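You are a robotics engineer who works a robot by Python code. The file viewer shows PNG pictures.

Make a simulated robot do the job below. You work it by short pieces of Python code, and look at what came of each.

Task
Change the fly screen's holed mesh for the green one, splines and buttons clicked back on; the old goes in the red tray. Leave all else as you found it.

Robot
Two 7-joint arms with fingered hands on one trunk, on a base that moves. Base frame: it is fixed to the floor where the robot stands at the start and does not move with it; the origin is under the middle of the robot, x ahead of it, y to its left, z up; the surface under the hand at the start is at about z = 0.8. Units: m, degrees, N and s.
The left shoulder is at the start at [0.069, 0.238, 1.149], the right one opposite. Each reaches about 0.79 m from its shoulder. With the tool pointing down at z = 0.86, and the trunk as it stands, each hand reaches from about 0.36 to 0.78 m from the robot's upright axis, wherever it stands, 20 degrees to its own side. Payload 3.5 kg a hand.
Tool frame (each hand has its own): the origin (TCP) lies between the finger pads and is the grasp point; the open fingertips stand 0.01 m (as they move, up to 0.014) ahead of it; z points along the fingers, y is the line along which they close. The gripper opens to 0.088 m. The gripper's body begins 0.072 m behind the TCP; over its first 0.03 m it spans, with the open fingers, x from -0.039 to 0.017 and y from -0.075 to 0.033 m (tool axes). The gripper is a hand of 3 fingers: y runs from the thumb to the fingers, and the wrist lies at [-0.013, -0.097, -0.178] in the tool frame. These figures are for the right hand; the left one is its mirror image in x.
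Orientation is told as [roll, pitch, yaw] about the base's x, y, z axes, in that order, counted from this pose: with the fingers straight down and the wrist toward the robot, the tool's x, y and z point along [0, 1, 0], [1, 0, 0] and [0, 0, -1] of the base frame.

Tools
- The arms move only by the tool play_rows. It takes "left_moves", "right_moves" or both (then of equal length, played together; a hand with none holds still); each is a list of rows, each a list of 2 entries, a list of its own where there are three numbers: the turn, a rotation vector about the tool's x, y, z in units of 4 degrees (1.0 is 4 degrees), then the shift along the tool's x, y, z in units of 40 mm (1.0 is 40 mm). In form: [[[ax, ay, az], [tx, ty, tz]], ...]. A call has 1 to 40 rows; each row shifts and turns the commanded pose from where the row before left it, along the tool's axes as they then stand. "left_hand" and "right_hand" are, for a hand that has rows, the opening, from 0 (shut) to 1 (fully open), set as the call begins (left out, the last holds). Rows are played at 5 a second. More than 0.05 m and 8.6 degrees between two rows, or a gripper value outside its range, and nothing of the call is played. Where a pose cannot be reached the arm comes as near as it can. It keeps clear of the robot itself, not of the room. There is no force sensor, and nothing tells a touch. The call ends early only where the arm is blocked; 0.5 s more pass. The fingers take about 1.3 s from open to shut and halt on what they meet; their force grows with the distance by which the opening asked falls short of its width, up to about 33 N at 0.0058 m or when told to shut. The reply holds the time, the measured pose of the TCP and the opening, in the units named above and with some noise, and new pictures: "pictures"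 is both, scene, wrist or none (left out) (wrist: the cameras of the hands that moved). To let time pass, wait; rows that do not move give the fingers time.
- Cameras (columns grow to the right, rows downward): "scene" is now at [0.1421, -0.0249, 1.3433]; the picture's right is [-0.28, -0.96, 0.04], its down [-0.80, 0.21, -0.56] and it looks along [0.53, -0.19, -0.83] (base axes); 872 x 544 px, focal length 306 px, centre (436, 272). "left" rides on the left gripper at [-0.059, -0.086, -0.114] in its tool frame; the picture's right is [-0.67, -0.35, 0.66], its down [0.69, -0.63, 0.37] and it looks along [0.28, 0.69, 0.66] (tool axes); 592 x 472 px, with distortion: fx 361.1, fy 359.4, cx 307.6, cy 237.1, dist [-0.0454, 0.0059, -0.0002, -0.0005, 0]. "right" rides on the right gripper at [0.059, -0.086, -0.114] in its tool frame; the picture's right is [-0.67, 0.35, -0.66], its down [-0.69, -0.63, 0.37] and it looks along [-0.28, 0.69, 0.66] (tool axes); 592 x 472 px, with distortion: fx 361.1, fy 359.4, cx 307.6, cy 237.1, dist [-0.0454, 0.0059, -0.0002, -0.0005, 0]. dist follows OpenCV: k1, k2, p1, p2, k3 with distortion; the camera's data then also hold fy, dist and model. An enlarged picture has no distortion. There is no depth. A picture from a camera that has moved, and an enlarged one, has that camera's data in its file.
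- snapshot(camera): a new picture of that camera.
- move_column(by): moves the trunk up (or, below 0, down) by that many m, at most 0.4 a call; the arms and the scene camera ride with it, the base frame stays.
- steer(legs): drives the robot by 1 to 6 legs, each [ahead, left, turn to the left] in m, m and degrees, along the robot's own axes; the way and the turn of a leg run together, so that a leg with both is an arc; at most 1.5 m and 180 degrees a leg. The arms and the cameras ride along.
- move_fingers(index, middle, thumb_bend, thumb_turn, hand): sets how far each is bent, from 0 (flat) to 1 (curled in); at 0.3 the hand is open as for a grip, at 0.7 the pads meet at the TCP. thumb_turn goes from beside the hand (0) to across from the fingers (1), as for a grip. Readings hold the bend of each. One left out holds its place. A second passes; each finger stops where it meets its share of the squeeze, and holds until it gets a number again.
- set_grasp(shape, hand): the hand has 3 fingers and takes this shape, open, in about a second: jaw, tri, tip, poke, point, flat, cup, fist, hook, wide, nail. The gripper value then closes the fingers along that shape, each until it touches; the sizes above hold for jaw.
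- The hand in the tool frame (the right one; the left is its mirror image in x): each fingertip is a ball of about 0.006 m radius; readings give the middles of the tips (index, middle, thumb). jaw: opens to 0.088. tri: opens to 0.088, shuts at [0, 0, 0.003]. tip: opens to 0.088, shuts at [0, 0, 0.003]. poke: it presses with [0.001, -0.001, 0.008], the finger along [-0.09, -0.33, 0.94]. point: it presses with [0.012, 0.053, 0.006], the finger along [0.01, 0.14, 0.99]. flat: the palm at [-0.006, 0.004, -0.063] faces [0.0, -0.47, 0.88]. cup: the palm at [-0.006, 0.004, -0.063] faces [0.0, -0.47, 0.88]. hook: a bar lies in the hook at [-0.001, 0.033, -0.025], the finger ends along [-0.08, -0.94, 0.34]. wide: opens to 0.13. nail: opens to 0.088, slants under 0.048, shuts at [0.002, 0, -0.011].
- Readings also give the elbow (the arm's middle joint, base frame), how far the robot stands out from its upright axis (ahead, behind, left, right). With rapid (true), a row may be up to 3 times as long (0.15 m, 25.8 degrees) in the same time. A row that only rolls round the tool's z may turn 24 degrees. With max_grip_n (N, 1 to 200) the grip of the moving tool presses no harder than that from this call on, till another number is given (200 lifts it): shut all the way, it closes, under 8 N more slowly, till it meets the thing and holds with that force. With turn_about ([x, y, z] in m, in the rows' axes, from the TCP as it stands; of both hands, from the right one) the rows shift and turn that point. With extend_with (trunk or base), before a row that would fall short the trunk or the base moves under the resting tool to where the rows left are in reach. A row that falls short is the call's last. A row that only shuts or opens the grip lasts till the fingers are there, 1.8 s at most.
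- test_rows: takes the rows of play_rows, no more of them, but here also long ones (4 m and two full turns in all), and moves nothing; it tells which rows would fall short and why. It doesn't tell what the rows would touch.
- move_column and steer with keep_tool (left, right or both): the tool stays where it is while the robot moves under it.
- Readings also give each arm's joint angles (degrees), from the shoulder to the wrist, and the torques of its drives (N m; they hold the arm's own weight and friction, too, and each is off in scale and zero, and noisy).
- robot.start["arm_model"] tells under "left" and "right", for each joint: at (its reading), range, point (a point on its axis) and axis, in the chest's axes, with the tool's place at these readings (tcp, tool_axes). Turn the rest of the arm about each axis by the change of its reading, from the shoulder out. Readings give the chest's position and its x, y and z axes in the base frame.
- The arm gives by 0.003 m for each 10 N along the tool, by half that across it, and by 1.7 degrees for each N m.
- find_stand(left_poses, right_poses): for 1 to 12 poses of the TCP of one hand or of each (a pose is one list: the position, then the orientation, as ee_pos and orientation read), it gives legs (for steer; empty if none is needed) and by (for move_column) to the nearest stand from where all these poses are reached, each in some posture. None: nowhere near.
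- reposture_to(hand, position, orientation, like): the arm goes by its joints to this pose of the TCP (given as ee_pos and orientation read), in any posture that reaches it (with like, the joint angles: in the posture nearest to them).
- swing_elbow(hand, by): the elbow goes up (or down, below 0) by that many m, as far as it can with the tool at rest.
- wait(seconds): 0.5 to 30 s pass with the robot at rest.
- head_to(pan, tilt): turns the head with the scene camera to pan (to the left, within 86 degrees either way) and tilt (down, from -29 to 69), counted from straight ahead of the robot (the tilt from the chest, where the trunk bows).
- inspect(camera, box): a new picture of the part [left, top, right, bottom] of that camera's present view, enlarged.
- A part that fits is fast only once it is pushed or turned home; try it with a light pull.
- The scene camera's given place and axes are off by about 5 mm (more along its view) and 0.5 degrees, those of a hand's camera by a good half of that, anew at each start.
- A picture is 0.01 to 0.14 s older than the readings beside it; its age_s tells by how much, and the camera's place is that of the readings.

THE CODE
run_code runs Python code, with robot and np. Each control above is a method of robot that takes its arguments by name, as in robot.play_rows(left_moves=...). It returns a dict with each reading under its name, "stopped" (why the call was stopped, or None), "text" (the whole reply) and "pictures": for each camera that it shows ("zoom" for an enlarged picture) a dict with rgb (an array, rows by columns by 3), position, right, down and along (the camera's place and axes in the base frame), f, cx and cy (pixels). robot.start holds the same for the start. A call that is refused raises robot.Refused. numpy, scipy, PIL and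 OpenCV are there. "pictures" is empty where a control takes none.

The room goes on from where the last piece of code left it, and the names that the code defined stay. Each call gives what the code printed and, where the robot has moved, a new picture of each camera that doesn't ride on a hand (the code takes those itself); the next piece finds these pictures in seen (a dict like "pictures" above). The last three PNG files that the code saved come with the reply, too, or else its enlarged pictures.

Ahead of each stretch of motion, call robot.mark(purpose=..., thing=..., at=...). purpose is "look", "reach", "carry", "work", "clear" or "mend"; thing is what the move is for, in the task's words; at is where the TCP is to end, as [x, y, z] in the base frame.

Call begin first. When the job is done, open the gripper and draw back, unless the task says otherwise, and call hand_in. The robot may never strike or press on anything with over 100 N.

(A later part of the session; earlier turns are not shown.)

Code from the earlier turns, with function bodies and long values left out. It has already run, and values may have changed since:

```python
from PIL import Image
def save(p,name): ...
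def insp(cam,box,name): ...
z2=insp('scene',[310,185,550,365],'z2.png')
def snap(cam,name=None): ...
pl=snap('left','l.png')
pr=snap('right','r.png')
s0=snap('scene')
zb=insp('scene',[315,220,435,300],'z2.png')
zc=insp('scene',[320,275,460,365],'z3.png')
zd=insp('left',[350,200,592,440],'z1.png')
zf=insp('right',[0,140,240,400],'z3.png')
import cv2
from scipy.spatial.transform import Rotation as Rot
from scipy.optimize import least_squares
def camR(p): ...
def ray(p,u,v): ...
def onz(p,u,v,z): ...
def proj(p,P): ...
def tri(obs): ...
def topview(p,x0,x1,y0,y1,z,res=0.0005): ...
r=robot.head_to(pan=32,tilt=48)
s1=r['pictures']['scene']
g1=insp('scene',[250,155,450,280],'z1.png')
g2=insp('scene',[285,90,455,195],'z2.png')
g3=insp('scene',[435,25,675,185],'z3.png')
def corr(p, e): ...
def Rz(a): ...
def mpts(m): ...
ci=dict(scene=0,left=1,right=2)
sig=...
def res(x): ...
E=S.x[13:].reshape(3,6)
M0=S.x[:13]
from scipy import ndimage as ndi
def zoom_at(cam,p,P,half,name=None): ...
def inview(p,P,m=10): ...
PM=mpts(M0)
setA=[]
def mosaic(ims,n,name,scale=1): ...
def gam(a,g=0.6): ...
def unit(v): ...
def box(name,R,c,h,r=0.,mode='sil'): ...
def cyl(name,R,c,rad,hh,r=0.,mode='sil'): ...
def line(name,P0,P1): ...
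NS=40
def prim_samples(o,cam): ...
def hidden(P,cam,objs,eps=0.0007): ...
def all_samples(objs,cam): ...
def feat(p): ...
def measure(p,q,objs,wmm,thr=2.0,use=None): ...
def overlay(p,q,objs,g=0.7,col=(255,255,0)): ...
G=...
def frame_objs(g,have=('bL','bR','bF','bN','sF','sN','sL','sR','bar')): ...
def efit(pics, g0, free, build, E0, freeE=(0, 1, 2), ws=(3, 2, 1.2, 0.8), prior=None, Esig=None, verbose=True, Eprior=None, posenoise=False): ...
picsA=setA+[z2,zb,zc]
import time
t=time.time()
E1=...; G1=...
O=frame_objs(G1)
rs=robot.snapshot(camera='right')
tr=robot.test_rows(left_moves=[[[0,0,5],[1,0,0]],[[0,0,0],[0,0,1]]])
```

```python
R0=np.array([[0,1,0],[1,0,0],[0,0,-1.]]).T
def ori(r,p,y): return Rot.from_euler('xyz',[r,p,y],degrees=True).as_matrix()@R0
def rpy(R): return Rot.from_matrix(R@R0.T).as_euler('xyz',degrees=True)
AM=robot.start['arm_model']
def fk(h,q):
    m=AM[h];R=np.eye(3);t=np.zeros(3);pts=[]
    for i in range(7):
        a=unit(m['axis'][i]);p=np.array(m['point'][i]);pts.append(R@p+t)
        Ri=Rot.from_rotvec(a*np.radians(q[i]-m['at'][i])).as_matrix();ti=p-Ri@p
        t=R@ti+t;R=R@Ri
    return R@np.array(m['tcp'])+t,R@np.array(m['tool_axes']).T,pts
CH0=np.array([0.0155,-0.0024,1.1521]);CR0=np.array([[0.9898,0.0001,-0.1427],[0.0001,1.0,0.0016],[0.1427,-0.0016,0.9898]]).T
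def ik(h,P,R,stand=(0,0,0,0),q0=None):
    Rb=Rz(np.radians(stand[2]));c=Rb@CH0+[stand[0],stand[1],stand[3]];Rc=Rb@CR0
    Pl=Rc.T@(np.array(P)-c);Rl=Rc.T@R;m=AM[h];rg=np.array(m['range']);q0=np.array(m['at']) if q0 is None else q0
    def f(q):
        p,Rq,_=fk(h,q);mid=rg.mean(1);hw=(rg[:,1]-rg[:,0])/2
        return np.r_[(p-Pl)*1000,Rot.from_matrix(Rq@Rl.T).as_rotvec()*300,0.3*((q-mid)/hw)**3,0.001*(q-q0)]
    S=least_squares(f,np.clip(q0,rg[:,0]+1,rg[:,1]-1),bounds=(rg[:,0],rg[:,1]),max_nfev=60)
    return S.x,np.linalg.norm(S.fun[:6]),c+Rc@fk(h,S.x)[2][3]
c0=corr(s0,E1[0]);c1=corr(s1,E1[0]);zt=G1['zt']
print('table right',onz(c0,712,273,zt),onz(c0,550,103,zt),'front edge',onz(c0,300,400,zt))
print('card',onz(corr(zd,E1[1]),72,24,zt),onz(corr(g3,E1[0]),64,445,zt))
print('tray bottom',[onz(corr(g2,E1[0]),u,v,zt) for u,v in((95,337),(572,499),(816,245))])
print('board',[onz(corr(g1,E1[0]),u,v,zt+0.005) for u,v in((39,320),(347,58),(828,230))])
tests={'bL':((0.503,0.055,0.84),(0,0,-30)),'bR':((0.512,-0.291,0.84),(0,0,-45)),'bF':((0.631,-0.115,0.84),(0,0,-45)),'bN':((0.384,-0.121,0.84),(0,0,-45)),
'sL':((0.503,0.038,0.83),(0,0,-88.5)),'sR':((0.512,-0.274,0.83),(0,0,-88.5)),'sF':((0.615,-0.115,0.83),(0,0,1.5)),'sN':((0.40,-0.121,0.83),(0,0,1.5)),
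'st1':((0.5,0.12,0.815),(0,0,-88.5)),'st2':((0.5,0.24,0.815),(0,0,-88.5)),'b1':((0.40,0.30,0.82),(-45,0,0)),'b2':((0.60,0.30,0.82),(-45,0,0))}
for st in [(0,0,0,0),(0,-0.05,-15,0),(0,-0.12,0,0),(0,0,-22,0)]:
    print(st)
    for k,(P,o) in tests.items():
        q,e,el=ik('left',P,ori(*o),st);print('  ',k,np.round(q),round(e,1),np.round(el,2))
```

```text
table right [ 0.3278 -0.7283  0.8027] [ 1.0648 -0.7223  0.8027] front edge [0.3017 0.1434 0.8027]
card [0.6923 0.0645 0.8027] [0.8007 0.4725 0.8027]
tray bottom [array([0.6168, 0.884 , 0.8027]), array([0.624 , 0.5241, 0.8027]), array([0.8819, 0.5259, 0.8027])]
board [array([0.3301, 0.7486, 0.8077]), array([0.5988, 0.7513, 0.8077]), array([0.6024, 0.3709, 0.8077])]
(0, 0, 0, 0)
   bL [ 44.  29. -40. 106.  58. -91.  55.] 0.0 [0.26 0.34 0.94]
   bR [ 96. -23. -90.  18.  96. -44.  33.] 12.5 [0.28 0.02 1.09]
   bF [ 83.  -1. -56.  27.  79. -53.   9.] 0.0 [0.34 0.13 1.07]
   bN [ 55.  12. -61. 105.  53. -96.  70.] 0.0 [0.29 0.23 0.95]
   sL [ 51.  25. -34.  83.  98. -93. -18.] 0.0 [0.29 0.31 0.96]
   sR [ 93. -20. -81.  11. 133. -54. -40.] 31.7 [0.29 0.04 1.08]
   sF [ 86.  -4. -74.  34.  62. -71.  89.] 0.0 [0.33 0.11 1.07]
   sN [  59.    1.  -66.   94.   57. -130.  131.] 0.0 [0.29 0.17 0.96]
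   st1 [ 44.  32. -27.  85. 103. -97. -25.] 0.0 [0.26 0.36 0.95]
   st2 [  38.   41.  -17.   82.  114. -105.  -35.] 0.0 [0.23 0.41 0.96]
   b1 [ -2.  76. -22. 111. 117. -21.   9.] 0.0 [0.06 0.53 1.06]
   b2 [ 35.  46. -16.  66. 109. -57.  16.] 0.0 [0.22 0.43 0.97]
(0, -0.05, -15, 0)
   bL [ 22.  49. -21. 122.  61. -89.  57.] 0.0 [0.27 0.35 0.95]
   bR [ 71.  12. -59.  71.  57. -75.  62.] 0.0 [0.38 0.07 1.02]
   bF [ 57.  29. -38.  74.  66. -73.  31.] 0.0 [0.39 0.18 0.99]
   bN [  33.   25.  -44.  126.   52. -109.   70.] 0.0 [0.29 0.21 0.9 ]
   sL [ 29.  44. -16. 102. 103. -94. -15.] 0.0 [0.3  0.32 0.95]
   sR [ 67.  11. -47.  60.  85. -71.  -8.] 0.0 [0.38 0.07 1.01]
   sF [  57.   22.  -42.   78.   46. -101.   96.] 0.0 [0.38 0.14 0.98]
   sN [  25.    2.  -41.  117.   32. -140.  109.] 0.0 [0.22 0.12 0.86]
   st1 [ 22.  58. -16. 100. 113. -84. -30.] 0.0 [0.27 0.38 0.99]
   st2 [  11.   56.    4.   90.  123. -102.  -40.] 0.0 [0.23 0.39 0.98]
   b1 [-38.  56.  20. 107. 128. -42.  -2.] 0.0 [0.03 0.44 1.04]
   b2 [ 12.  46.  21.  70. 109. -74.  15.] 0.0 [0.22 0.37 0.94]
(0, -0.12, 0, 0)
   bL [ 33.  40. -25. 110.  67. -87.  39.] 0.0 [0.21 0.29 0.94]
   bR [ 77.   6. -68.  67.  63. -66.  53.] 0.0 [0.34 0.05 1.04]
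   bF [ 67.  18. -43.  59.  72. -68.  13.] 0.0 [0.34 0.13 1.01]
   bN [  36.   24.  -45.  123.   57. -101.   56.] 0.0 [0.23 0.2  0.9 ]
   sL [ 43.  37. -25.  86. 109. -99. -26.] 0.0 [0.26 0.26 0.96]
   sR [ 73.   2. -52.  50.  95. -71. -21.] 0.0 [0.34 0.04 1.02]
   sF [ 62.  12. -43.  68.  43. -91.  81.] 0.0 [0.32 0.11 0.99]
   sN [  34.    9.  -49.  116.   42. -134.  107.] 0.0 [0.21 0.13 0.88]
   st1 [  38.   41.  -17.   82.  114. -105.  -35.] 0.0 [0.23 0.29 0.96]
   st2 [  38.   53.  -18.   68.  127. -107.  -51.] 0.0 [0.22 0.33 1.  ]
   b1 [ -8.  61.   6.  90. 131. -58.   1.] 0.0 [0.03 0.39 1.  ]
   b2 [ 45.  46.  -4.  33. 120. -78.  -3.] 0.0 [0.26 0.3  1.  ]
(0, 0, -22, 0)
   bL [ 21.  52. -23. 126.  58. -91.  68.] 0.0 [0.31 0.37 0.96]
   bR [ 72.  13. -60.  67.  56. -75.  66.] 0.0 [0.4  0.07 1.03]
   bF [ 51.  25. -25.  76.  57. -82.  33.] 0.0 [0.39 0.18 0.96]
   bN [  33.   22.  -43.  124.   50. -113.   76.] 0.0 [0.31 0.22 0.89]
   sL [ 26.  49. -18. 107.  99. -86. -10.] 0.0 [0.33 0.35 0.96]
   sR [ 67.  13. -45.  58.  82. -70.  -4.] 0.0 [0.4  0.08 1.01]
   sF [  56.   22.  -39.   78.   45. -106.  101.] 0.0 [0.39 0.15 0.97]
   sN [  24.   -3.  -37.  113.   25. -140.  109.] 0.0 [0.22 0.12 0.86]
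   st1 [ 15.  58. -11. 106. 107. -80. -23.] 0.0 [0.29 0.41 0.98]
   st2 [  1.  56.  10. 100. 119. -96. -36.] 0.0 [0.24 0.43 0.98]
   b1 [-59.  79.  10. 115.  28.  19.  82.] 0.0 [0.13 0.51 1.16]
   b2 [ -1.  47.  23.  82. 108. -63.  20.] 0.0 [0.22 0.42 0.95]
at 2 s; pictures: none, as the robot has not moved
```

```python
tl={'bR':((0.512,-0.291,0.84),(0,0,-45)),'bF':((0.631,-0.115,0.84),(0,0,-45)),'bN':((0.384,-0.121,0.84),(0,0,-45)),'sF':((0.615,-0.115,0.83),(0,0,1.5)),
'b1':((0.40,0.28,0.82),(-45,0,0)),'b2':((0.60,0.28,0.82),(-45,0,0))}
trr={'sR':((0.512,-0.274,0.83),(0,0,91.5)),'sN':((0.40,-0.121,0.83),(0,0,1.5)),'sF':((0.615,-0.115,0.83),(0,0,1.5)),'front':((0.333,-0.121,0.815),(0,0,1.5)),'behind':((0.69,-0.17,0.815),(0,0,1.5)),'behindL':((0.69,-0.115,0.815),(0,0,1.5)),'cross':((0.5,0.115,0.815),(0,0,91.5)),'hold':((0.507,-0.118,0.835),(0,0,60))}
for st in [(0,0,0,0),(0,-0.06,0,0),(0.02,-0.04,-4,0),(0.03,-0.05,0,0)]:
    print(st)
    for h,tt in(('left',tl),('right',trr)):
        for k,(P,o) in tt.items():
            q,e,el=ik(h,P,ori(*o),st);print('  ',h,k,np.round(q),round(e,1),np.round(el,2))
print(robot.find_stand(left_poses=[[0.512,-0.291,0.84,0,0,-45]]))
print(robot.find_stand(left_poses=[[0.755,0.705,0.83,0,0,-90],[0.465,0.57,0.83,0,0,-90]]))
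```

```text
(0, 0, 0, 0)
   left bR [ 96. -23. -90.  18.  96. -44.  33.] 12.5 [0.28 0.02 1.09]
   left bF [ 83.  -1. -56.  27.  79. -53.   9.] 0.0 [0.34 0.13 1.07]
   left bN [ 55.  12. -61. 105.  53. -96.  70.] 0.0 [0.29 0.23 0.95]
   left sF [ 86.  -4. -74.  34.  62. -71.  89.] 0.0 [0.33 0.11 1.07]
   left b1 [ -2.  72. -19. 114. 101. -24.  24.] 0.0 [0.06 0.52 1.04]
   left b2 [ 35.  46. -20.  69. 107. -53.  19.] 0.0 [0.22 0.43 0.97]
   right sR [ 66.  65. -73.  77. 146. -71. -64.] 0.0 [ 0.27 -0.46  1.11]
   right sN [  48.   49.  -63.  132.   55. -111.  117.] 0.0 [ 0.26 -0.42  0.99]
   right sF [ 65.  37. -60.  82.  57. -78.  82.] 0.0 [ 0.33 -0.34  1.03]
   right front [  34.   45.  -62.  140.   49. -122.  121.] 0.0 [ 0.2  -0.42  0.95]
   right behind [ 75.  35. -74.  55.  69. -54.  62.] 0.0 [ 0.35 -0.32  1.07]
   right behindL [ 75.  27. -68.  50.  64. -59.  64.] 0.0 [ 0.36 -0.28  1.06]
   right cross [ 76.  14. -69.  61. 108. -61. -24.] 0.0 [ 0.35 -0.21  1.04]
   right hold [ 57.  52. -57.  99.  88. -58.   8.] 0.0 [ 0.28 -0.42  1.04]
(0, -0.06, 0, 0)
   left bR [ 86.  -6. -73.  48.  69. -57.  49.] 0.0 [0.33 0.04 1.07]
   left bF [ 74.  11. -50.  48.  73. -61.  15.] 0.0 [0.35 0.14 1.04]
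   left bN [  45.   18.  -53.  115.   54. -100.   63.] 0.0 [0.26 0.22 0.92]
   left sF [ 76.   8. -62.  56.  53. -82.  91.] 0.0 [0.35 0.12 1.04]
   left b1 [ 30.  94. -68. 107.  23.  20.  94.] 0.0 [0.12 0.48 1.15]
   left b2 [ 36.  46. -12.  58. 114. -63.  10.] 0.0 [0.22 0.37 0.97]
   right sR [ 66.  60. -70.  81. 137. -67. -54.] 0.0 [ 0.29 -0.5   1.09]
   right sN [  52.   37.  -66.  126.   59. -120.  125.] 0.0 [ 0.29 -0.42  0.98]
   right sF [ 69.  28. -63.  76.  57. -80.  86.] 0.0 [ 0.34 -0.36  1.04]
   right front [  36.   30.  -63.  134.   52. -134.  125.] 0.0 [ 0.22 -0.41  0.91]
   right behind [ 78.  27. -76.  50.  67. -56.  67.] 0.0 [ 0.36 -0.33  1.07]
   right behindL [ 78.  16. -66.  41.  61. -60.  65.] 0.0 [ 0.36 -0.28  1.06]
   right cross [ 80.   1. -68.  43. 110. -61. -29.] 0.0 [ 0.34 -0.2   1.05]
   right hold [ 61.  45. -61.  97.  82. -59.  17.] 0.0 [ 0.31 -0.44  1.03]
(0.02, -0.04, -4, 0)
   left bR [ 84.  -2. -73.  55.  65. -62.  59.] 0.0 [0.36 0.06 1.06]
   left bF [ 69.  17. -49.  62.  68. -66.  27.] 0.0 [0.38 0.18 1.02]
   left bN [  41.   17.  -54.  119.   52. -106.   69.] 0.0 [0.28 0.22 0.91]
   left sF [ 69.  11. -56.  65.  49. -93.  96.] 0.0 [0.37 0.14 1.01]
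   left b1 [ -4.  95. -37. 113.  30.  16.  86.] 0.0 [0.13 0.5  1.15]
   left b2 [ 25.  53. -12.  73. 114. -54.  15.] 0.0 [0.22 0.41 0.97]
   right sR [ 68.  59. -72.  81. 138. -68. -56.] 0.0 [ 0.28 -0.49  1.09]
   right sN [  49.   36.  -65.  128.   57. -120.  121.] 0.0 [ 0.27 -0.42  0.96]
   right sF [ 69.  28. -64.  79.  57. -80.  86.] 0.0 [ 0.34 -0.36  1.03]
   right front [  31.   29.  -63.  136.   47. -132.  118.] 0.0 [ 0.19 -0.4   0.9 ]
   right behind [ 74.  25. -65.  53.  61. -61.  64.] 0.0 [ 0.35 -0.33  1.05]
   right behindL [ 77.  16. -66.  46.  60. -62.  66.] 0.0 [ 0.36 -0.29  1.05]
   right cross [ 78.   1. -67.  50. 106. -62. -25.] 0.0 [ 0.35 -0.21  1.04]
   right hold [ 61.  44. -61.  99.  83. -60.  16.] 0.0 [ 0.3  -0.44  1.03]
(0.03, -0.05, 0, 0)
   left bR [ 85.  -5. -75.  55.  66. -61.  58.] 0.0 [0.36 0.05 1.07]
   left bF [ 71.  14. -53.  60.  69. -65.  26.] 0.0 [0.38 0.17 1.02]
   left bN [  42.   15.  -56.  118.   52. -105.   67.] 0.0 [0.28 0.22 0.91]
   left sF [ 73.   9. -63.  64.  53. -90.  98.] 0.0 [0.37 0.14 1.03]
   left b1 [ 17.  96. -58. 113.  30.  18.  85.] 0.0 [0.13 0.49 1.15]
   left b2 [ 30.  52. -18.  70. 116. -55.  13.] 0.0 [0.22 0.41 0.98]
   right sR [ 63.  66. -69.  90. 135. -64. -53.] 0.0 [ 0.29 -0.51  1.1 ]
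   right sN [  43.   35.  -62.  132.   57. -128.  124.] 0.0 [ 0.28 -0.42  0.94]
   right sF [ 64.  31. -60.  86.  55. -87.  90.] 0.0 [ 0.36 -0.37  1.02]
   right front [  28.   29.  -63.  139.   48. -138.  124.] 0.0 [ 0.21 -0.4   0.89]
   right behind [ 73.  33. -70.  65.  61. -63.  74.] 0.0 [ 0.38 -0.36  1.06]
   right behindL [ 72.  24. -64.  59.  57. -69.  75.] 0.0 [ 0.38 -0.32  1.04]
   right cross [ 75.   6. -66.  60.  99. -62. -17.] 0.0 [ 0.37 -0.23  1.03]
   right hold [ 60.  49. -62. 105.  79. -58.  22.] 0.0 [ 0.33 -0.46  1.04]
{'stopped': None, 'text': 'legs: [[0.075, -0.075, 0.0]]\nby: -0.1', 'legs': [[0.075, -0.075, 0.0]], 'by': -0.1, 'pictures': {}}
{'stopped': None, 'text': 'legs: [[0.15, 0.525, 0.0]]\nby: -0.1', 'legs': [[0.15, 0.525, 0.0]], 'by': -0.1, 'pictures': {}}
at 2 s; pictures: scene
```

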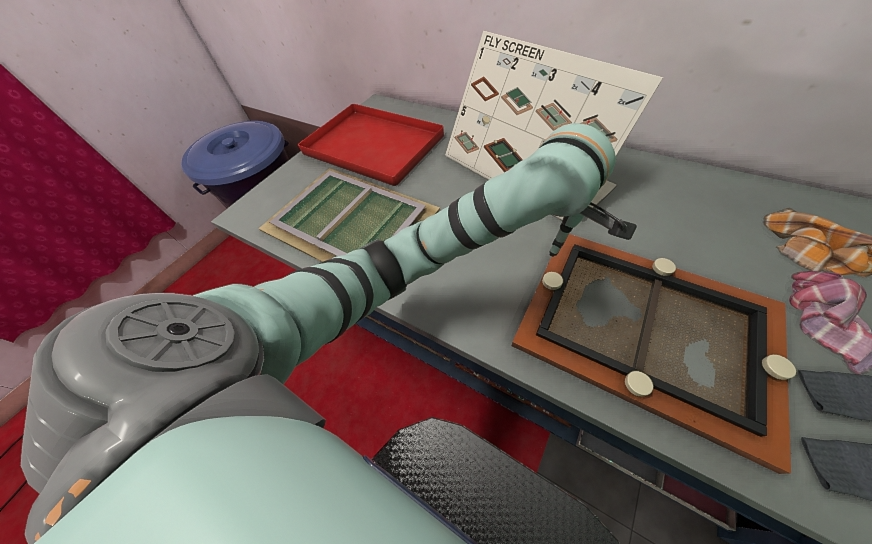

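```python
from scipy.spatial.transform import Slerp
CMD={'left':[np.array([0.523,0.0684,0.9513]),ori(.1,.1,.1)],'right':[np.array([0.435,-0.3596,1.007]),ori(.25,.15,-.1)]}
RD=dict(r); LOG=[]
def asR(o): return np.array(o) if np.ndim(o)==2 else ori(*o)
def dense(start,wps,blend=0.03):
    # wps: (pos, ori, speed); corners rounded; returns dense P, rotvec-interpolated R, speed
    P=[np.array(start[0],float)]+[np.array(w[0],float) for w in wps];Rs=[start[1]]+[asR(w[1]) for w in wps];V=[w[2] for w in wps]
    L=[max(np.linalg.norm(P[i+1]-P[i]),Rot.from_matrix(Rs[i].T@Rs[i+1]).magnitude()*0.30,1e-5) for i in range(len(wps))]
    def at(i,s): return P[i]+(P[i+1]-P[i])*s,Rs[i]@Rot.from_rotvec(Rot.from_matrix(Rs[i].T@Rs[i+1]).as_rotvec()*s).as_matrix()
    def mix(a,b,s): return a[0]+(b[0]-a[0])*s,a[1]@Rot.from_rotvec(Rot.from_matrix(a[1].T@b[1]).as_rotvec()*s).as_matrix()
    out=[];n=len(wps)
    bl=[0]+[min(wps[i][3] if len(wps[i])>3 else blend,0.45*L[i],0.45*L[i+1]) for i in range(n-1)]+[0]
    for i in range(n):
        s0,s1=bl[i]/L[i],1-bl[i+1]/L[i]
        for s in np.linspace(s0,s1,max(8,int(L[i]/0.002)),endpoint=False): out.append(at(i,s)+(V[i],))
        if i<n-1 and bl[i+1]>0:
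            a,b,c=at(i,s1),at(i,1),at(i+1,bl[i+1]/L[i+1])
            for s in np.linspace(0,1,16,endpoint=False): out.append(mix(mix(a,b,s),mix(b,c,s),s)+(V[i]*(1-s)+V[i+1]*s,))
    out.append((P[-1],Rs[-1],V[-1])); return out
def timed(D,acc=0.35):
    P=np.array([d[0] for d in D]);R=Rot.from_matrix(np.array([d[1] for d in D]));v=np.array([d[2] for d in D],float)
    ds=np.maximum(np.maximum(np.linalg.norm(np.diff(P,axis=0),axis=1),(R[:-1].inv()*R[1:]).magnitude()*0.30),1e-9)
    v[0]=v[-1]=0.004
    for i in range(len(ds)): v[i+1]=min(v[i+1],np.sqrt(v[i]**2+2*acc*ds[i]))
    for i in range(len(ds))[::-1]: v[i]=min(v[i],np.sqrt(v[i+1]**2+2*acc*ds[i]))
    return np.r_[0,np.cumsum(2*ds/(v[:-1]+v[1:]))],P,R
def plan(h,wps,n=None,start=None):
    t,P,R=timed(dense(start or CMD[h],wps)); m=int(np.ceil(t[-1]/0.2)); n=max(n or 0,m,1)
    ts=np.linspace(0,t[-1],n+1)[1:]; ts[-1]=t[-1]; Rr=Slerp(t,R)(ts).as_matrix()
    return [(np.array([np.interp(x,t,P[:,k]) for k in range(3)]),Rr[j]) for j,x in enumerate(ts)]
def rows_of(start,poses):
    p,R=start;rows=[]
    for q,Q in poses:
        rows.append([(np.degrees(Rot.from_matrix(R.T@Q).as_rotvec())/4).tolist(),(R.T@(q-p)/0.04).tolist()]);p,R=q,Q
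    return rows
def meas(h): return np.array(RD[h+'_ee_pos']),ori(*RD[h+'_orientation'])
def show(hs=('left','right')):
    for h in hs:
        p,R=meas(h)
        print(h,'pos',p,'rpy',RD[h+'_orientation'],'err mm',np.round((p-CMD[h][0])*1000,1),'deg',np.round(np.degrees(Rot.from_matrix(R@CMD[h][1].T).as_rotvec()),1),'w',RD[h+'_width'],'\n   q',RD[h+'_joint angles'],'elb',RD[h+'_elbow'],'\n   tq',RD[h+'_joint torques'],'tips',RD[h+'_fingertips'])
def go(left=None,right=None,lh=None,rh=None,grip=None,test=False,sync=True,quiet=False,lead=(0,0),tail=0,check=True,**kw):
    global RD
    W={'left':left,'right':right};PL={}
    for h in W:
        if W[h] is not None: PL[h]=plan(h,W[h]) if len(W[h]) else []
    if sync and len(PL)==2 and lead==(0,0):
        n=max(len(v) for v in PL.values())
        for h in PL:
            if len(W[h]): PL[h]=plan(h,W[h],n)
    for h,k in zip(('left','right'),lead):
        if h in PL: PL[h]=[tuple(CMD[h])]*k+PL[h]
    n=max(max(len(v) for v in PL.values())+tail,1)
    for h in PL: PL[h]=PL[h]+[PL[h][-1] if PL[h] else tuple(CMD[h])]*(n-len(PL[h]))
    args={h+'_moves':rows_of(CMD[h],PL[h]) for h in PL}
    if n>40: raise Exception('too many rows %d'%n)
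    if test or (check and n>3):
        tr=robot.test_rows(**args)
        if test or 'every row is in reach' not in tr['text']:
            print('TEST',n,tr['text'])
            if test: return
            raise Exception('not in reach')
    if lh is not None: args['left_hand']=float(lh)
    if rh is not None: args['right_hand']=float(rh)
    if grip is not None: args['max_grip_n']=grip
    RD=robot.play_rows(**args,**kw); LOG.append(RD)
    for h in PL: CMD[h]=list(PL[h][-1])
    if RD['stopped']: print('STOPPED',RD['stopped'],RD['text']); raise Exception('stopped')
    if not quiet: print('t',RD['time'],'rows',n); show(list(PL))
    return RD
MOUNT={'left':(np.array([-0.059,-0.086,-0.114]),np.array([[-0.67,-0.35,0.66],[0.69,-0.63,0.37],[0.28,0.69,0.66]]).T),'right':(np.array([0.059,-0.086,-0.114]),np.array([[-0.67,0.35,-0.66],[-0.69,-0.63,0.37],[-0.28,0.69,0.66]]).T)}
Rl=ori(.1,.1,.1); MR=Rl.T@camR(setA[8]); print(MR.T, Rl.T@(setA[8]['position']-CMD['left'][0]))
g=G1; Rf=Rz(g['yaw']); cf=np.array([g['cx'],g['cy'],0]); bL=cf+Rf@[0,g['bb'],0]
# pictures of the open fingertips from the start pose, for the mounts
tipL=insp('left',[250,180,450,472],'z1.png'); tipR=insp('right',[180,180,400,472],'z2.png'); RD0=dict(r)
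robot.mark(purpose='reach',thing='left button; right hand to the middle bar to hold the screen',at=[bL[0],bL[1],0.885])
go(left=[([bL[0],bL[1],0.885],(0,0,-45),0.2)],right=[([0.5075,-0.124,0.90],(0,0,85),0.2,0.04),([0.5075,-0.124,0.865],(0,0,90),0.1)],lh=0.68,rh=0.0)
pl1=snap('left','l.png');pr1=snap('right','r.png')
print(RD['chest position'],RD['chest axes'])
```

```text
[[-0.6689 -0.3502  0.6557]
 [ 0.6869 -0.6284  0.3651]
 [ 0.2842  0.6946  0.6608]] [-0.0571 -0.0864 -0.1146]
t 5.7 rows 15
left pos [0.5001 0.0564 0.8832] rpy [0.1, 0.0, -45.2] err mm [-2.8  1.1 -1.8] deg [ 0.1 -0.1 -0.2] w 0.0605 
   q [45.2, 28.3, -31.0, 107.3, 72.0, -97.0, 38.3] elb [0.27, 0.336, 0.9447] 
   tq [11.25, 3.15, 4.95, 1.62, -0.01, 0.18, 0.17] tips [[-0.0044, 0.0352, 0.0037], [0.0092, 0.0363, 0.0028], [-0.0001, -0.0356, 0.0035]]
right pos [ 0.5067 -0.1232  0.8643] rpy [-0.2, -0.1, 90.1] err mm [-0.8  0.8 -0.7] deg [ 0.1 -0.2  0.1] w 0.0 
   q [62.0, 50.6, -55.1, 89.3, 119.6, -73.7, -29.7] elb [0.3008, -0.412, 1.0573] 
   tq [12.18, 5.68, 6.71, 0.68, 0.43, 0.07, -0.03] tips [[0.0052, -0.0026, 0.0013], [-0.0102, -0.0001, 0.0016], [-0.0019, 0.0013, -0.0001]]
[0.0168, -0.0012, 1.1517] [[0.9897, 0.0, -0.1434], [0.0001, 1.0, 0.0007], [0.1434, -0.0007, 0.9897]]
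at 6 s; pictures: scene, z2.png, l.png, r.png
```

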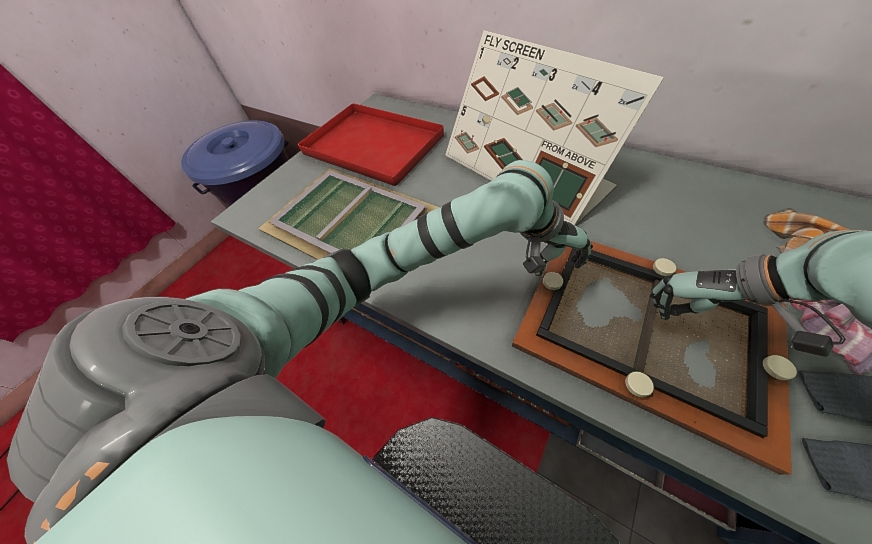

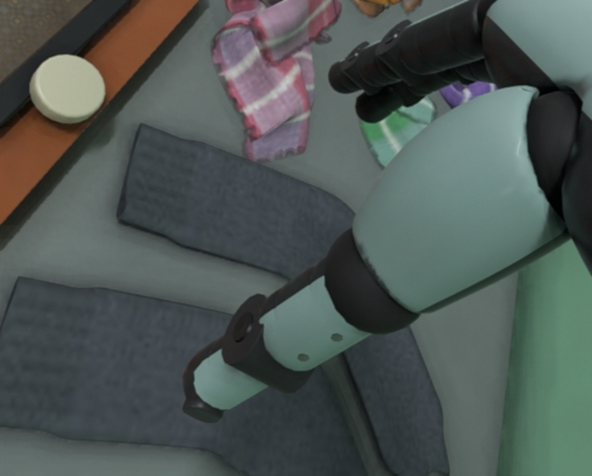

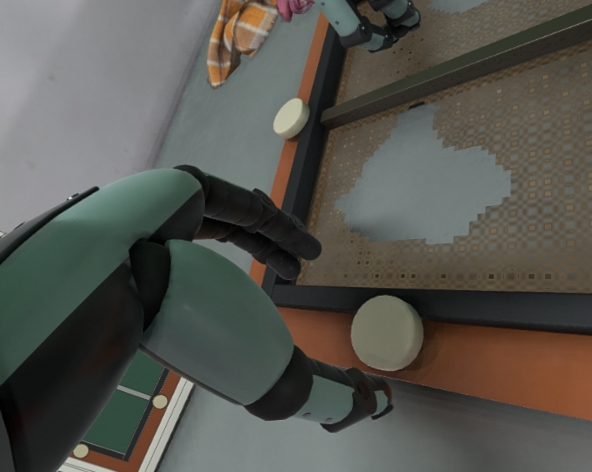

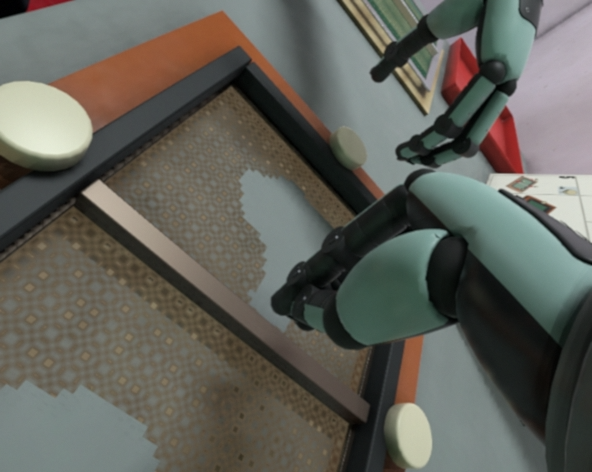

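```python
def orth(R): U,_,Vt=np.linalg.svd(R); return U@Vt
mR=np.array([[-0.6689,-0.3502,0.6557],[0.6869,-0.6284,0.3651],[0.2842,0.6946,0.6608]]).T
MOUNT={'left':(np.array([-0.059,-0.086,-0.114]),orth(mR))}
mr=np.diag([-1,1,1])@orth(mR)@np.diag([-1,1,1]); MOUNT['right']=(np.array([0.059,-0.086,-0.114]),mr); print(mr.T)
def setpose(p,pos,R):
    q=dict(p);q['position']=pos;q['right'],q['down'],q['along']=R.T;return q
def group(cam,pics,rd=None,**kw):
    rd=rd or RD
    if cam=='scene': pos,R=np.array(pics[0]['position']),camR(pics[0]);tp=None
    else:
        tp=(np.array(rd[cam+'_ee_pos']),ori(*rd[cam+'_orientation']));pos=tp[0]+tp[1]@MOUNT[cam][0];R=tp[1]@MOUNT[cam][1]
    for p in pics: feat(p)
    return dict(cam=cam,pics=pics,pos=pos,R=R,tp=tp,n=np.zeros(6),rd=rd,**kw)
def gcam(gr,E,n=None):
    e=E[ci[gr['cam']]];n=gr['n'] if n is None else n
    pos=gr['pos']+gr['R']@e[:3];R=gr['R']@Rot.from_rotvec(e[3:]).as_matrix()
    piv=gr['tp'][0] if gr['tp'] is not None else pos; Rn=Rot.from_rotvec(n[3:]).as_matrix()
    return piv+Rn@(pos-piv)+n[:3],Rn@R
def gp(gr,i=0,E=None): return setpose(gr['pics'][i],*gcam(gr,EC if E is None else E))
def proj2(p,pos,R,P):
    c=(P-pos)@R;x,y=c[:,0]/c[:,2],c[:,1]/c[:,2]
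    if p.get('dist') is not None:
        k1,k2,p1,p2,k3=p['dist']; r2=x*x+y*y; k=1+k1*r2+k2*r2**2
        x,y=x*k+2*p1*x*y+p2*(r2+2*x*x), y*k+p1*(r2+2*y*y)+2*p2*x*y
    return np.stack([x*p['f']+p['cx'],y*p.get('fy',p['f'])+p['cy']],1)
NSIG={'hand':np.array([.0003]*3+[np.radians(.08)]*3),'scene':np.array([.0005]*3+[np.radians(.1)]*3)}
def fit(groups,g0,free,build,E0,freeE=(),ws=(3,2,1.2,0.8,0.6),prior=None,verbose=True,noise=True,Esig=None,Ep=None,its=2,sm=0.5,extra=None):
    g=dict(g0);E=E0.copy();nf=len(free);Esig=sig if Esig is None else Esig;Ep=np.zeros((3,6)) if Ep is None else Ep
    ne=6*len(freeE);N=nf+ne+(6*len(groups) if noise else 0);prior=prior or {}
    for wmm in ws:
        Ms=[]
        for gr in groups:
            O=build(g,gr);pos,R=gcam(gr,E);Ms.append([measure(p,setpose(p,pos,R),O,wmm,use=gr.get('use')) for p in gr['pics']])
        for it in range(its):
            H=np.zeros((N,N));b=np.zeros(N);ee=[]
            for k,(gr,M) in enumerate(zip(groups,Ms)):
                if sum(len(m[0]) for m in M)==0: continue
                def rs(P,pos,R): return np.concatenate([((proj2(p,pos,R,P[I])-m)*n).sum(1)/ppm for p,(I,m,n,ppm) in zip(gr['pics'],M) if len(I)])
                pos,R=gcam(gr,E);P=all_samples(build(g,gr),pos)[0];e=rs(P,pos,R);J=np.zeros((len(e),N));d=1e-5
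                for j,f in enumerate(free):
                    gg=dict(g);gg[f]+=d;J[:,j]=(rs(all_samples(build(gg,gr),pos)[0],pos,R)-e)/d
                c=ci[gr['cam']]
                if c in freeE:
                    for j in range(6):
                        EE=E.copy();EE[c,j]+=d;J[:,nf+6*freeE.index(c)+j]=(rs(P,*gcam(gr,EE))-e)/d
                if noise:
                    for j in range(6):
                        n=gr['n'].copy();n[j]+=d;J[:,nf+ne+6*k+j]=(rs(P,*gcam(gr,E,n))-e)/d
                w=1/(1+(e/(0.25*wmm))**2)/sm**2*gr.get('wt',1)*(0.4 if gr['cam']=='scene' else 1);H+=J.T@(J*w[:,None]);b-=J.T@(w*e);ee.append(e)
            for j,f in enumerate(free): s=prior.get(f,0.05);H[j,j]+=1/s**2;b[j]-=(g[f]-g0[f])/s**2
            for i,c in enumerate(freeE):
                for j in range(6): k=nf+6*i+j;H[k,k]+=1/Esig[c,j]**2;b[k]-=(E[c,j]-Ep[c,j])/Esig[c,j]**2
            if noise:
                for i,gr in enumerate(groups):
                    s=NSIG['scene' if gr['cam']=='scene' else 'hand']
                    for j in range(6): k=nf+ne+6*i+j;H[k,k]+=1/s[j]**2;b[k]-=gr['n'][j]/s[j]**2
            dx=np.linalg.solve(H,b)
            for j,f in enumerate(free): g[f]+=dx[j]
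            for i,c in enumerate(freeE): E[c]+=dx[nf+6*i:nf+6*i+6]
            if noise:
                for i,gr in enumerate(groups): gr['n']=gr['n']+dx[nf+ne+6*i:nf+ne+6*i+6]
    sd=np.sqrt(np.diag(np.linalg.inv(H)))
    if verbose:
        print('n',[sum(len(m[0]) for m in M) for M in Ms],'med|e|',[round(float(np.median(abs(e))),2) for e in ee])
        print(' '.join('%s=%.4f(%.4f)'%(k,g[k],s) for k,s in zip(free,sd)))
        if len(freeE): print('E',E,'sd',sd[nf:nf+ne].reshape(-1,6))
        if noise and verbose>1:
            for gr in groups: print(gr['cam'],np.round(gr['n'][:3]*1000,2),np.round(np.degrees(gr['n'][3:]),2))
    return g,E
def look(cam,pts,half=None,full=True,**kw):
    p=snap(cam);gr=group(cam,[p],**kw);q=gp(gr);half=half or (75 if cam=='scene' else 85)
    for P in pts:
        if inview(q,P): z=zoom_at(cam,q,P,half);feat(z);gr['pics'].append(z)
    return gr
def FW(v,g=None):
    g=g or GF;return np.array([g['cx'],g['cy'],g['zt']+g['hf']])+Rz(g['yaw'])@np.array(v,float)
def keypts(g=None):
    g=g or GF;return [FW([sx*0.122,sy*0.172,0.004],g) for sx in(1,-1) for sy in(1,-1)]+[FW(v,g) for v in([0.12,0,.01],[-0.12,0,.01],[0,0.17,.01],[0,-0.17,.01])]
ALL=('bL','bR','bF','bN','sF','sN','sL','sR','bar')
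def fb(g,gr): return frame_objs(g,gr.get('have',ALL))
def ov(gr,O,idx=None,E=None,g=0.7): return [overlay(p,gp(gr,i,E),O,g) for i,p in enumerate(gr['pics']) if idx is None or i in idx]
EC=E1.copy();GF=dict(G1);GF.update(w=0.014,sh=0.016)
GR=[group('scene',[z2,zb,zc],RD0),group('scene',setA[:8],RD0),group('left',setA[8:11],RD0),group('right',setA[11:],RD0)]
GR+=[look('left',keypts()),look('right',keypts())]
t=time.time()
FREE=[k for k in GF if k not in('gap','w','sh')]
GF,EC=fit(GR,GF,FREE,fb,EC,freeE=[0,1,2],ws=(5,3,2,1.2,0.8,0.6),verbose=2,Esig=sig*1.2)
print(time.time()-t)
mosaic(ov(GR[4],fb(GF,{})),3,'z1.png');mosaic(ov(GR[5],fb(GF,{})),3,'z2.png')
```

```text
[[-0.6689  0.3502 -0.6557]
 [-0.6869 -0.6284  0.3651]
 [-0.2842  0.6946  0.6609]]
n [1322, 1164, 218, 380, 642, 836] med|e| [0.09, 0.08, 0.05, 0.07, 0.11, 0.14]
cx=0.5091(0.0003) cy=-0.1181(0.0004) yaw=0.0289(0.0016) zt=0.7978(0.0019) hf=0.0194(0.0003) hs=0.0096(0.0001) hb=0.0198(0.0001) A=0.1456(0.0002) B=0.1961(0.0003) a=0.1140(0.0001) b=0.1644(0.0002) ba=0.1248(0.0002) bb=0.1750(0.0002) br=0.0181(0.0000) bt=0.0102(0.0001) barw=0.0115(0.0001) barh=0.0043(0.0001)
E [[-0.0004  0.0021 -0.0018 -0.0008 -0.0057  0.0042]
 [-0.0013 -0.0004  0.0085 -0.0012 -0.0087 -0.0022]
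 [-0.0011  0.0002 -0.0022  0.0025  0.004   0.0044]] sd [[0.0006 0.0012 0.0016 0.0014 0.0015 0.0018]
 [0.0012 0.0009 0.0013 0.0017 0.0015 0.0015]
 [0.0012 0.0008 0.0013 0.0015 0.0013 0.0014]]
scene [-0.26 -0.55 -0.04] [-0.05  0.01 -0.02]
scene [-0.25  0.54  0.11] [0.05 0.04 0.02]
left [-0.15 -0.11 -0.17] [-0.01  0.06 -0.04]
right [-0.03  0.14  0.16] [-0.01 -0.04  0.03]
left [ 0.24 -0.05  0.14] [-0.04 -0.07  0.06]
right [ 0.13  0.02 -0.16] [-0.01  0.01 -0.04]
5.225818157196045
at 6 s; pictures: z1.png, z2.png
```

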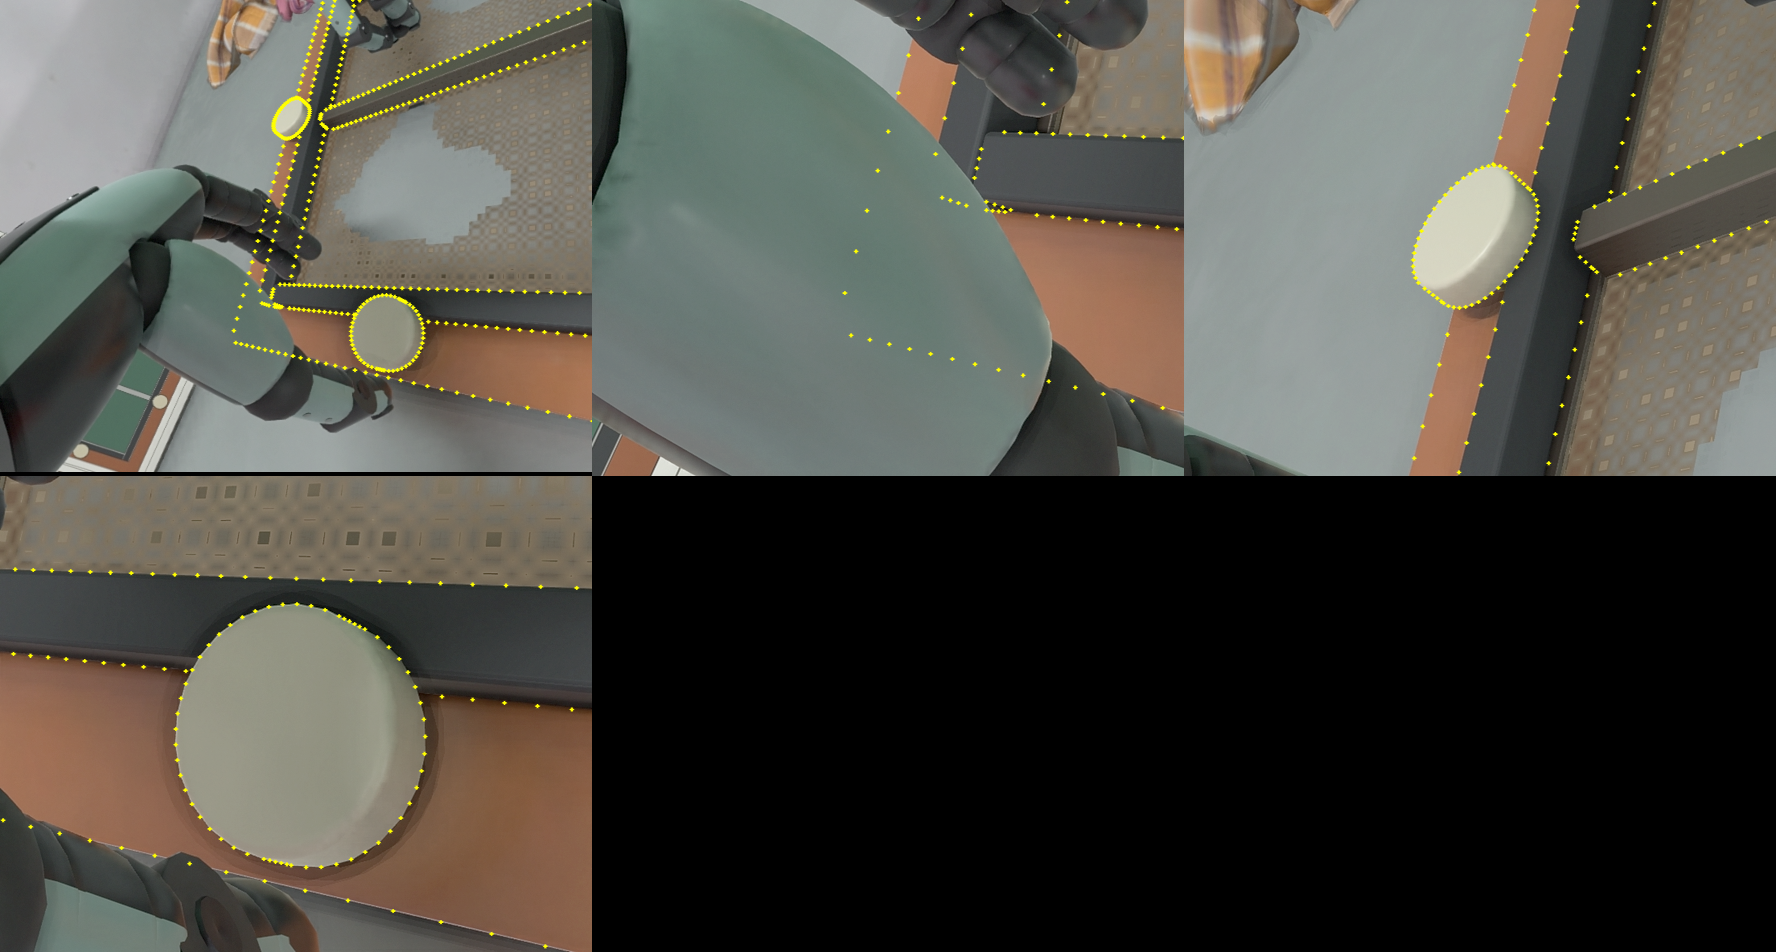

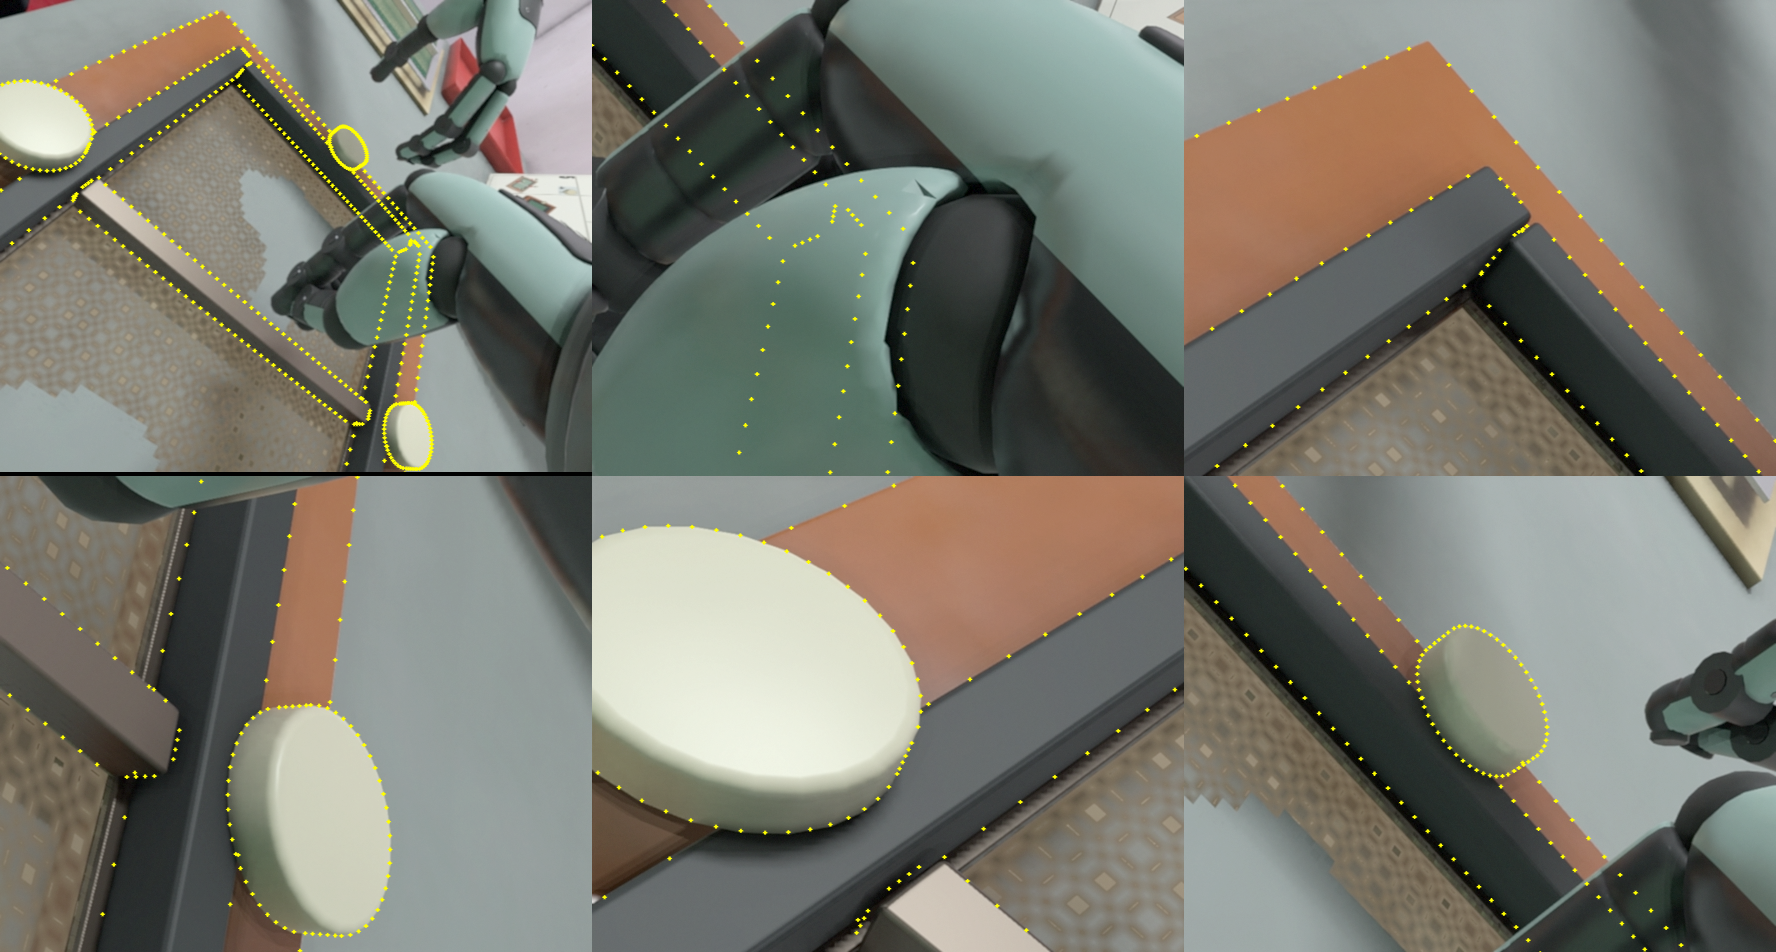

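```python
def tipsW(h,rd=None):
    rd=rd or RD;return np.array(rd[h+'_ee_pos'])+np.array(rd[h+'_fingertips'])@ori(*rd[h+'_orientation']).T
def drawtips(im,q,T,rad=0.006,col=(255,0,0)):
    for P in T:
        d=unit(P-q['position']);a=unit(np.cross(d,[0.1,0.2,1]));b=np.cross(d,a);t=np.linspace(0,2*np.pi,40)
        uv=proj(q,P+rad*(np.cos(t)[:,None]*a+np.sin(t)[:,None]*b))-.5
        if abs(uv).max()<5000: cv2.polylines(im,[(uv*8).astype(np.int32)],True,col,1,cv2.LINE_AA,3)
    return im
ims=[];TP=[]
for cam,gr,h,half in(('left',GR[4],'left',110),('right',GR[5],'right',60),('right',GR[5],'left',75),('left',GR[4],'right',60)):
    T=tipsW(h);z=zoom_at(cam,gp(gr),(T[:2].mean(0)+T[2])/2,half);q=setpose(z,*gcam(gr,EC));TP.append((z,gr,h))
    ims.append(drawtips(gam(z['rgb'],0.55).copy(),q,T))
ims.append(drawtips(gam(tipL['rgb'],0.55).copy(),setpose(tipL,*gcam(GR[2],EC)),tipsW('left',RD0)))
ims.append(drawtips(gam(tipR['rgb'],0.55).copy(),setpose(tipR,*gcam(GR[3],EC)),tipsW('right',RD0)))
mosaic(ims,3,'z1.png')
```

```text
at 6 s; pictures: z1.png
```

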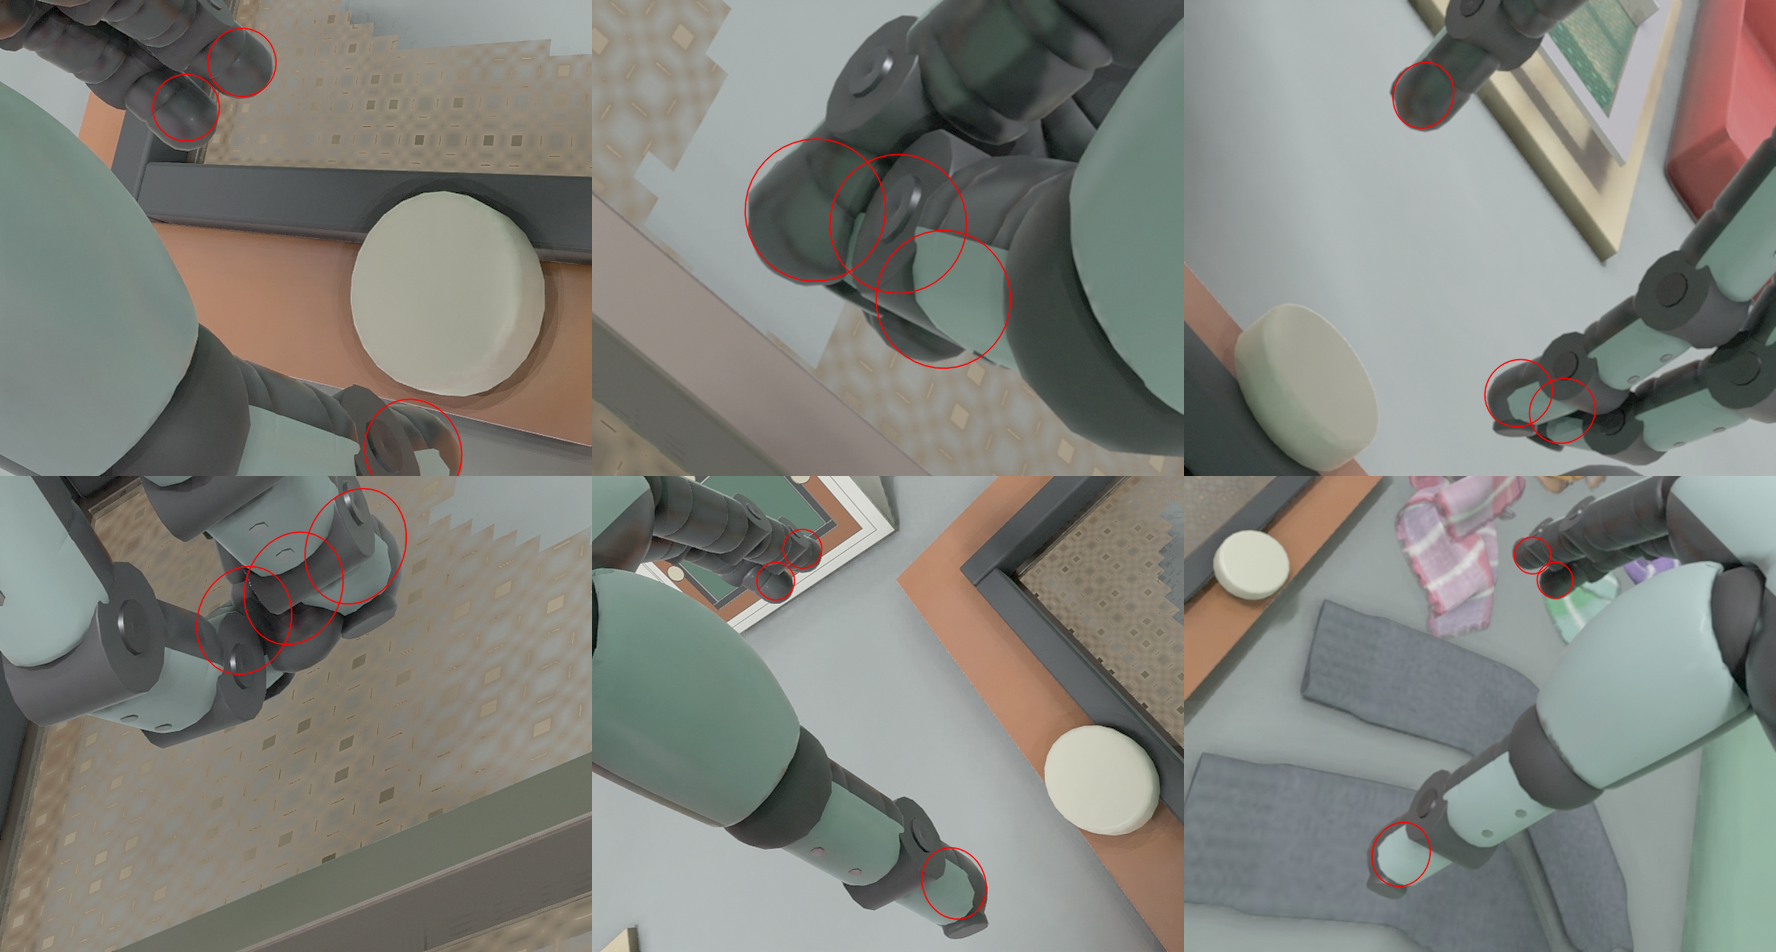

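```python
GF['zt']=0.7993
GF,EC=fit(GR,GF,FREE,fb,EC,freeE=[0,1,2],ws=(2,1.2,0.8,0.6),prior={'zt':0.0003},Esig=sig*1.2)
def resync(h,a=1.0,ar=0.5):
    p,R=meas(h);CMD[h][0]=CMD[h][0]+a*(p-CMD[h][0]);CMD[h][1]=Rot.from_rotvec(ar*Rot.from_matrix(R@CMD[h][1].T).as_rotvec()).as_matrix()@CMD[h][1]
resync('left');resync('right')
Rg=ori(0,0,-45);bc=FW([0,GF['bb'],GF['hb']]);tg=bc-Rg@[0.0015,0.0005,0]+[0,0,-0.0007];print(bc,tg)
hb=FW([0,0,GF['barh']])+[0,0,0.0075]; print(hb)
robot.mark(purpose='reach',thing='left button; right hand holds the screen down',at=tg.tolist())
go(left=[(tg+[0,0,0.02],Rg,0.1,0.01),(tg,Rg,0.04)],right=[(hb+[0,0,0.012],(0,0,91.5),0.1,0.008),(hb-[0,0,0.003],(0,0,91.5),0.03)])
gl=look('left',[bc]);gr_=look('right',[bc,hb])
O=fb(GF,{})
ims=ov(gl,O)+ov(gr_,O)
drawtips(ims[1],gp(gl,1),tipsW('left'));drawtips(ims[3],gp(gr_,1),tipsW('left'));drawtips(ims[4],gp(gr_,2),tipsW('right'))
mosaic(ims,3,'z1.png')
```

```text
n [1324, 1164, 216, 381, 638, 829] med|e| [0.09, 0.08, 0.05, 0.07, 0.11, 0.12]
cx=0.5090(0.0003) cy=-0.1181(0.0004) yaw=0.0289(0.0015) zt=0.7993(0.0003) hf=0.0194(0.0003) hs=0.0096(0.0001) hb=0.0198(0.0001) A=0.1456(0.0002) B=0.1961(0.0003) a=0.1140(0.0001) b=0.1644(0.0002) ba=0.1248(0.0002) bb=0.1750(0.0002) br=0.0181(0.0000) bt=0.0102(0.0001) barw=0.0115(0.0001) barh=0.0043(0.0001)
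E [[-0.0004  0.0013 -0.003  -0.0008 -0.0056  0.0042]
 [-0.0022 -0.001   0.0076 -0.0012 -0.0086 -0.0023]
 [-0.0001 -0.0003 -0.0032  0.0025  0.0039  0.0044]] sd [[0.0006 0.0007 0.0009 0.0014 0.0015 0.0018]
 [0.0005 0.0005 0.0005 0.0017 0.0015 0.0015]
 [0.0005 0.0004 0.0005 0.0015 0.0013 0.0014]]
[0.504  0.0568 0.8384] [0.5026 0.0561 0.8377]
[ 0.509  -0.1181  0.8304]
t 7.2 rows 5
left pos [0.5033 0.0559 0.8391] rpy [0.1, -0.1, -45.2] err mm [ 0.7 -0.2  1.4] deg [-0.  -0.1 -0.2] w 0.0605 
   q [41.2, 26.7, -32.6, 103.0, 65.5, -89.0, 31.5] elb [0.25, 0.3355, 0.9299] 
   tq [9.61, 2.81, 4.45, 1.53, -0.06, 0.07, 0.11] tips [[-0.0044, 0.0352, 0.0037], [0.0092, 0.0363, 0.0028], [-0.0001, -0.0356, 0.0035]]
right pos [ 0.5086 -0.1173  0.8325] rpy [0.0, 0.2, 91.4] err mm [-0.4  0.8  5.1] deg [-0.2 -0.  -0.1] w 0.0 
   q [60.1, 46.7, -55.8, 84.5, 117.9, -73.0, -34.0] elb [0.3013, -0.3977, 1.0404] 
   tq [8.39, 6.8, 3.59, -0.3, -0.38, -0.62, -0.11] tips [[0.0052, -0.0026, 0.0013], [-0.0095, -0.001, 0.0004], [-0.0025, 0.0015, 0.0004]]
at 7 s; pictures: scene, z1.png
```

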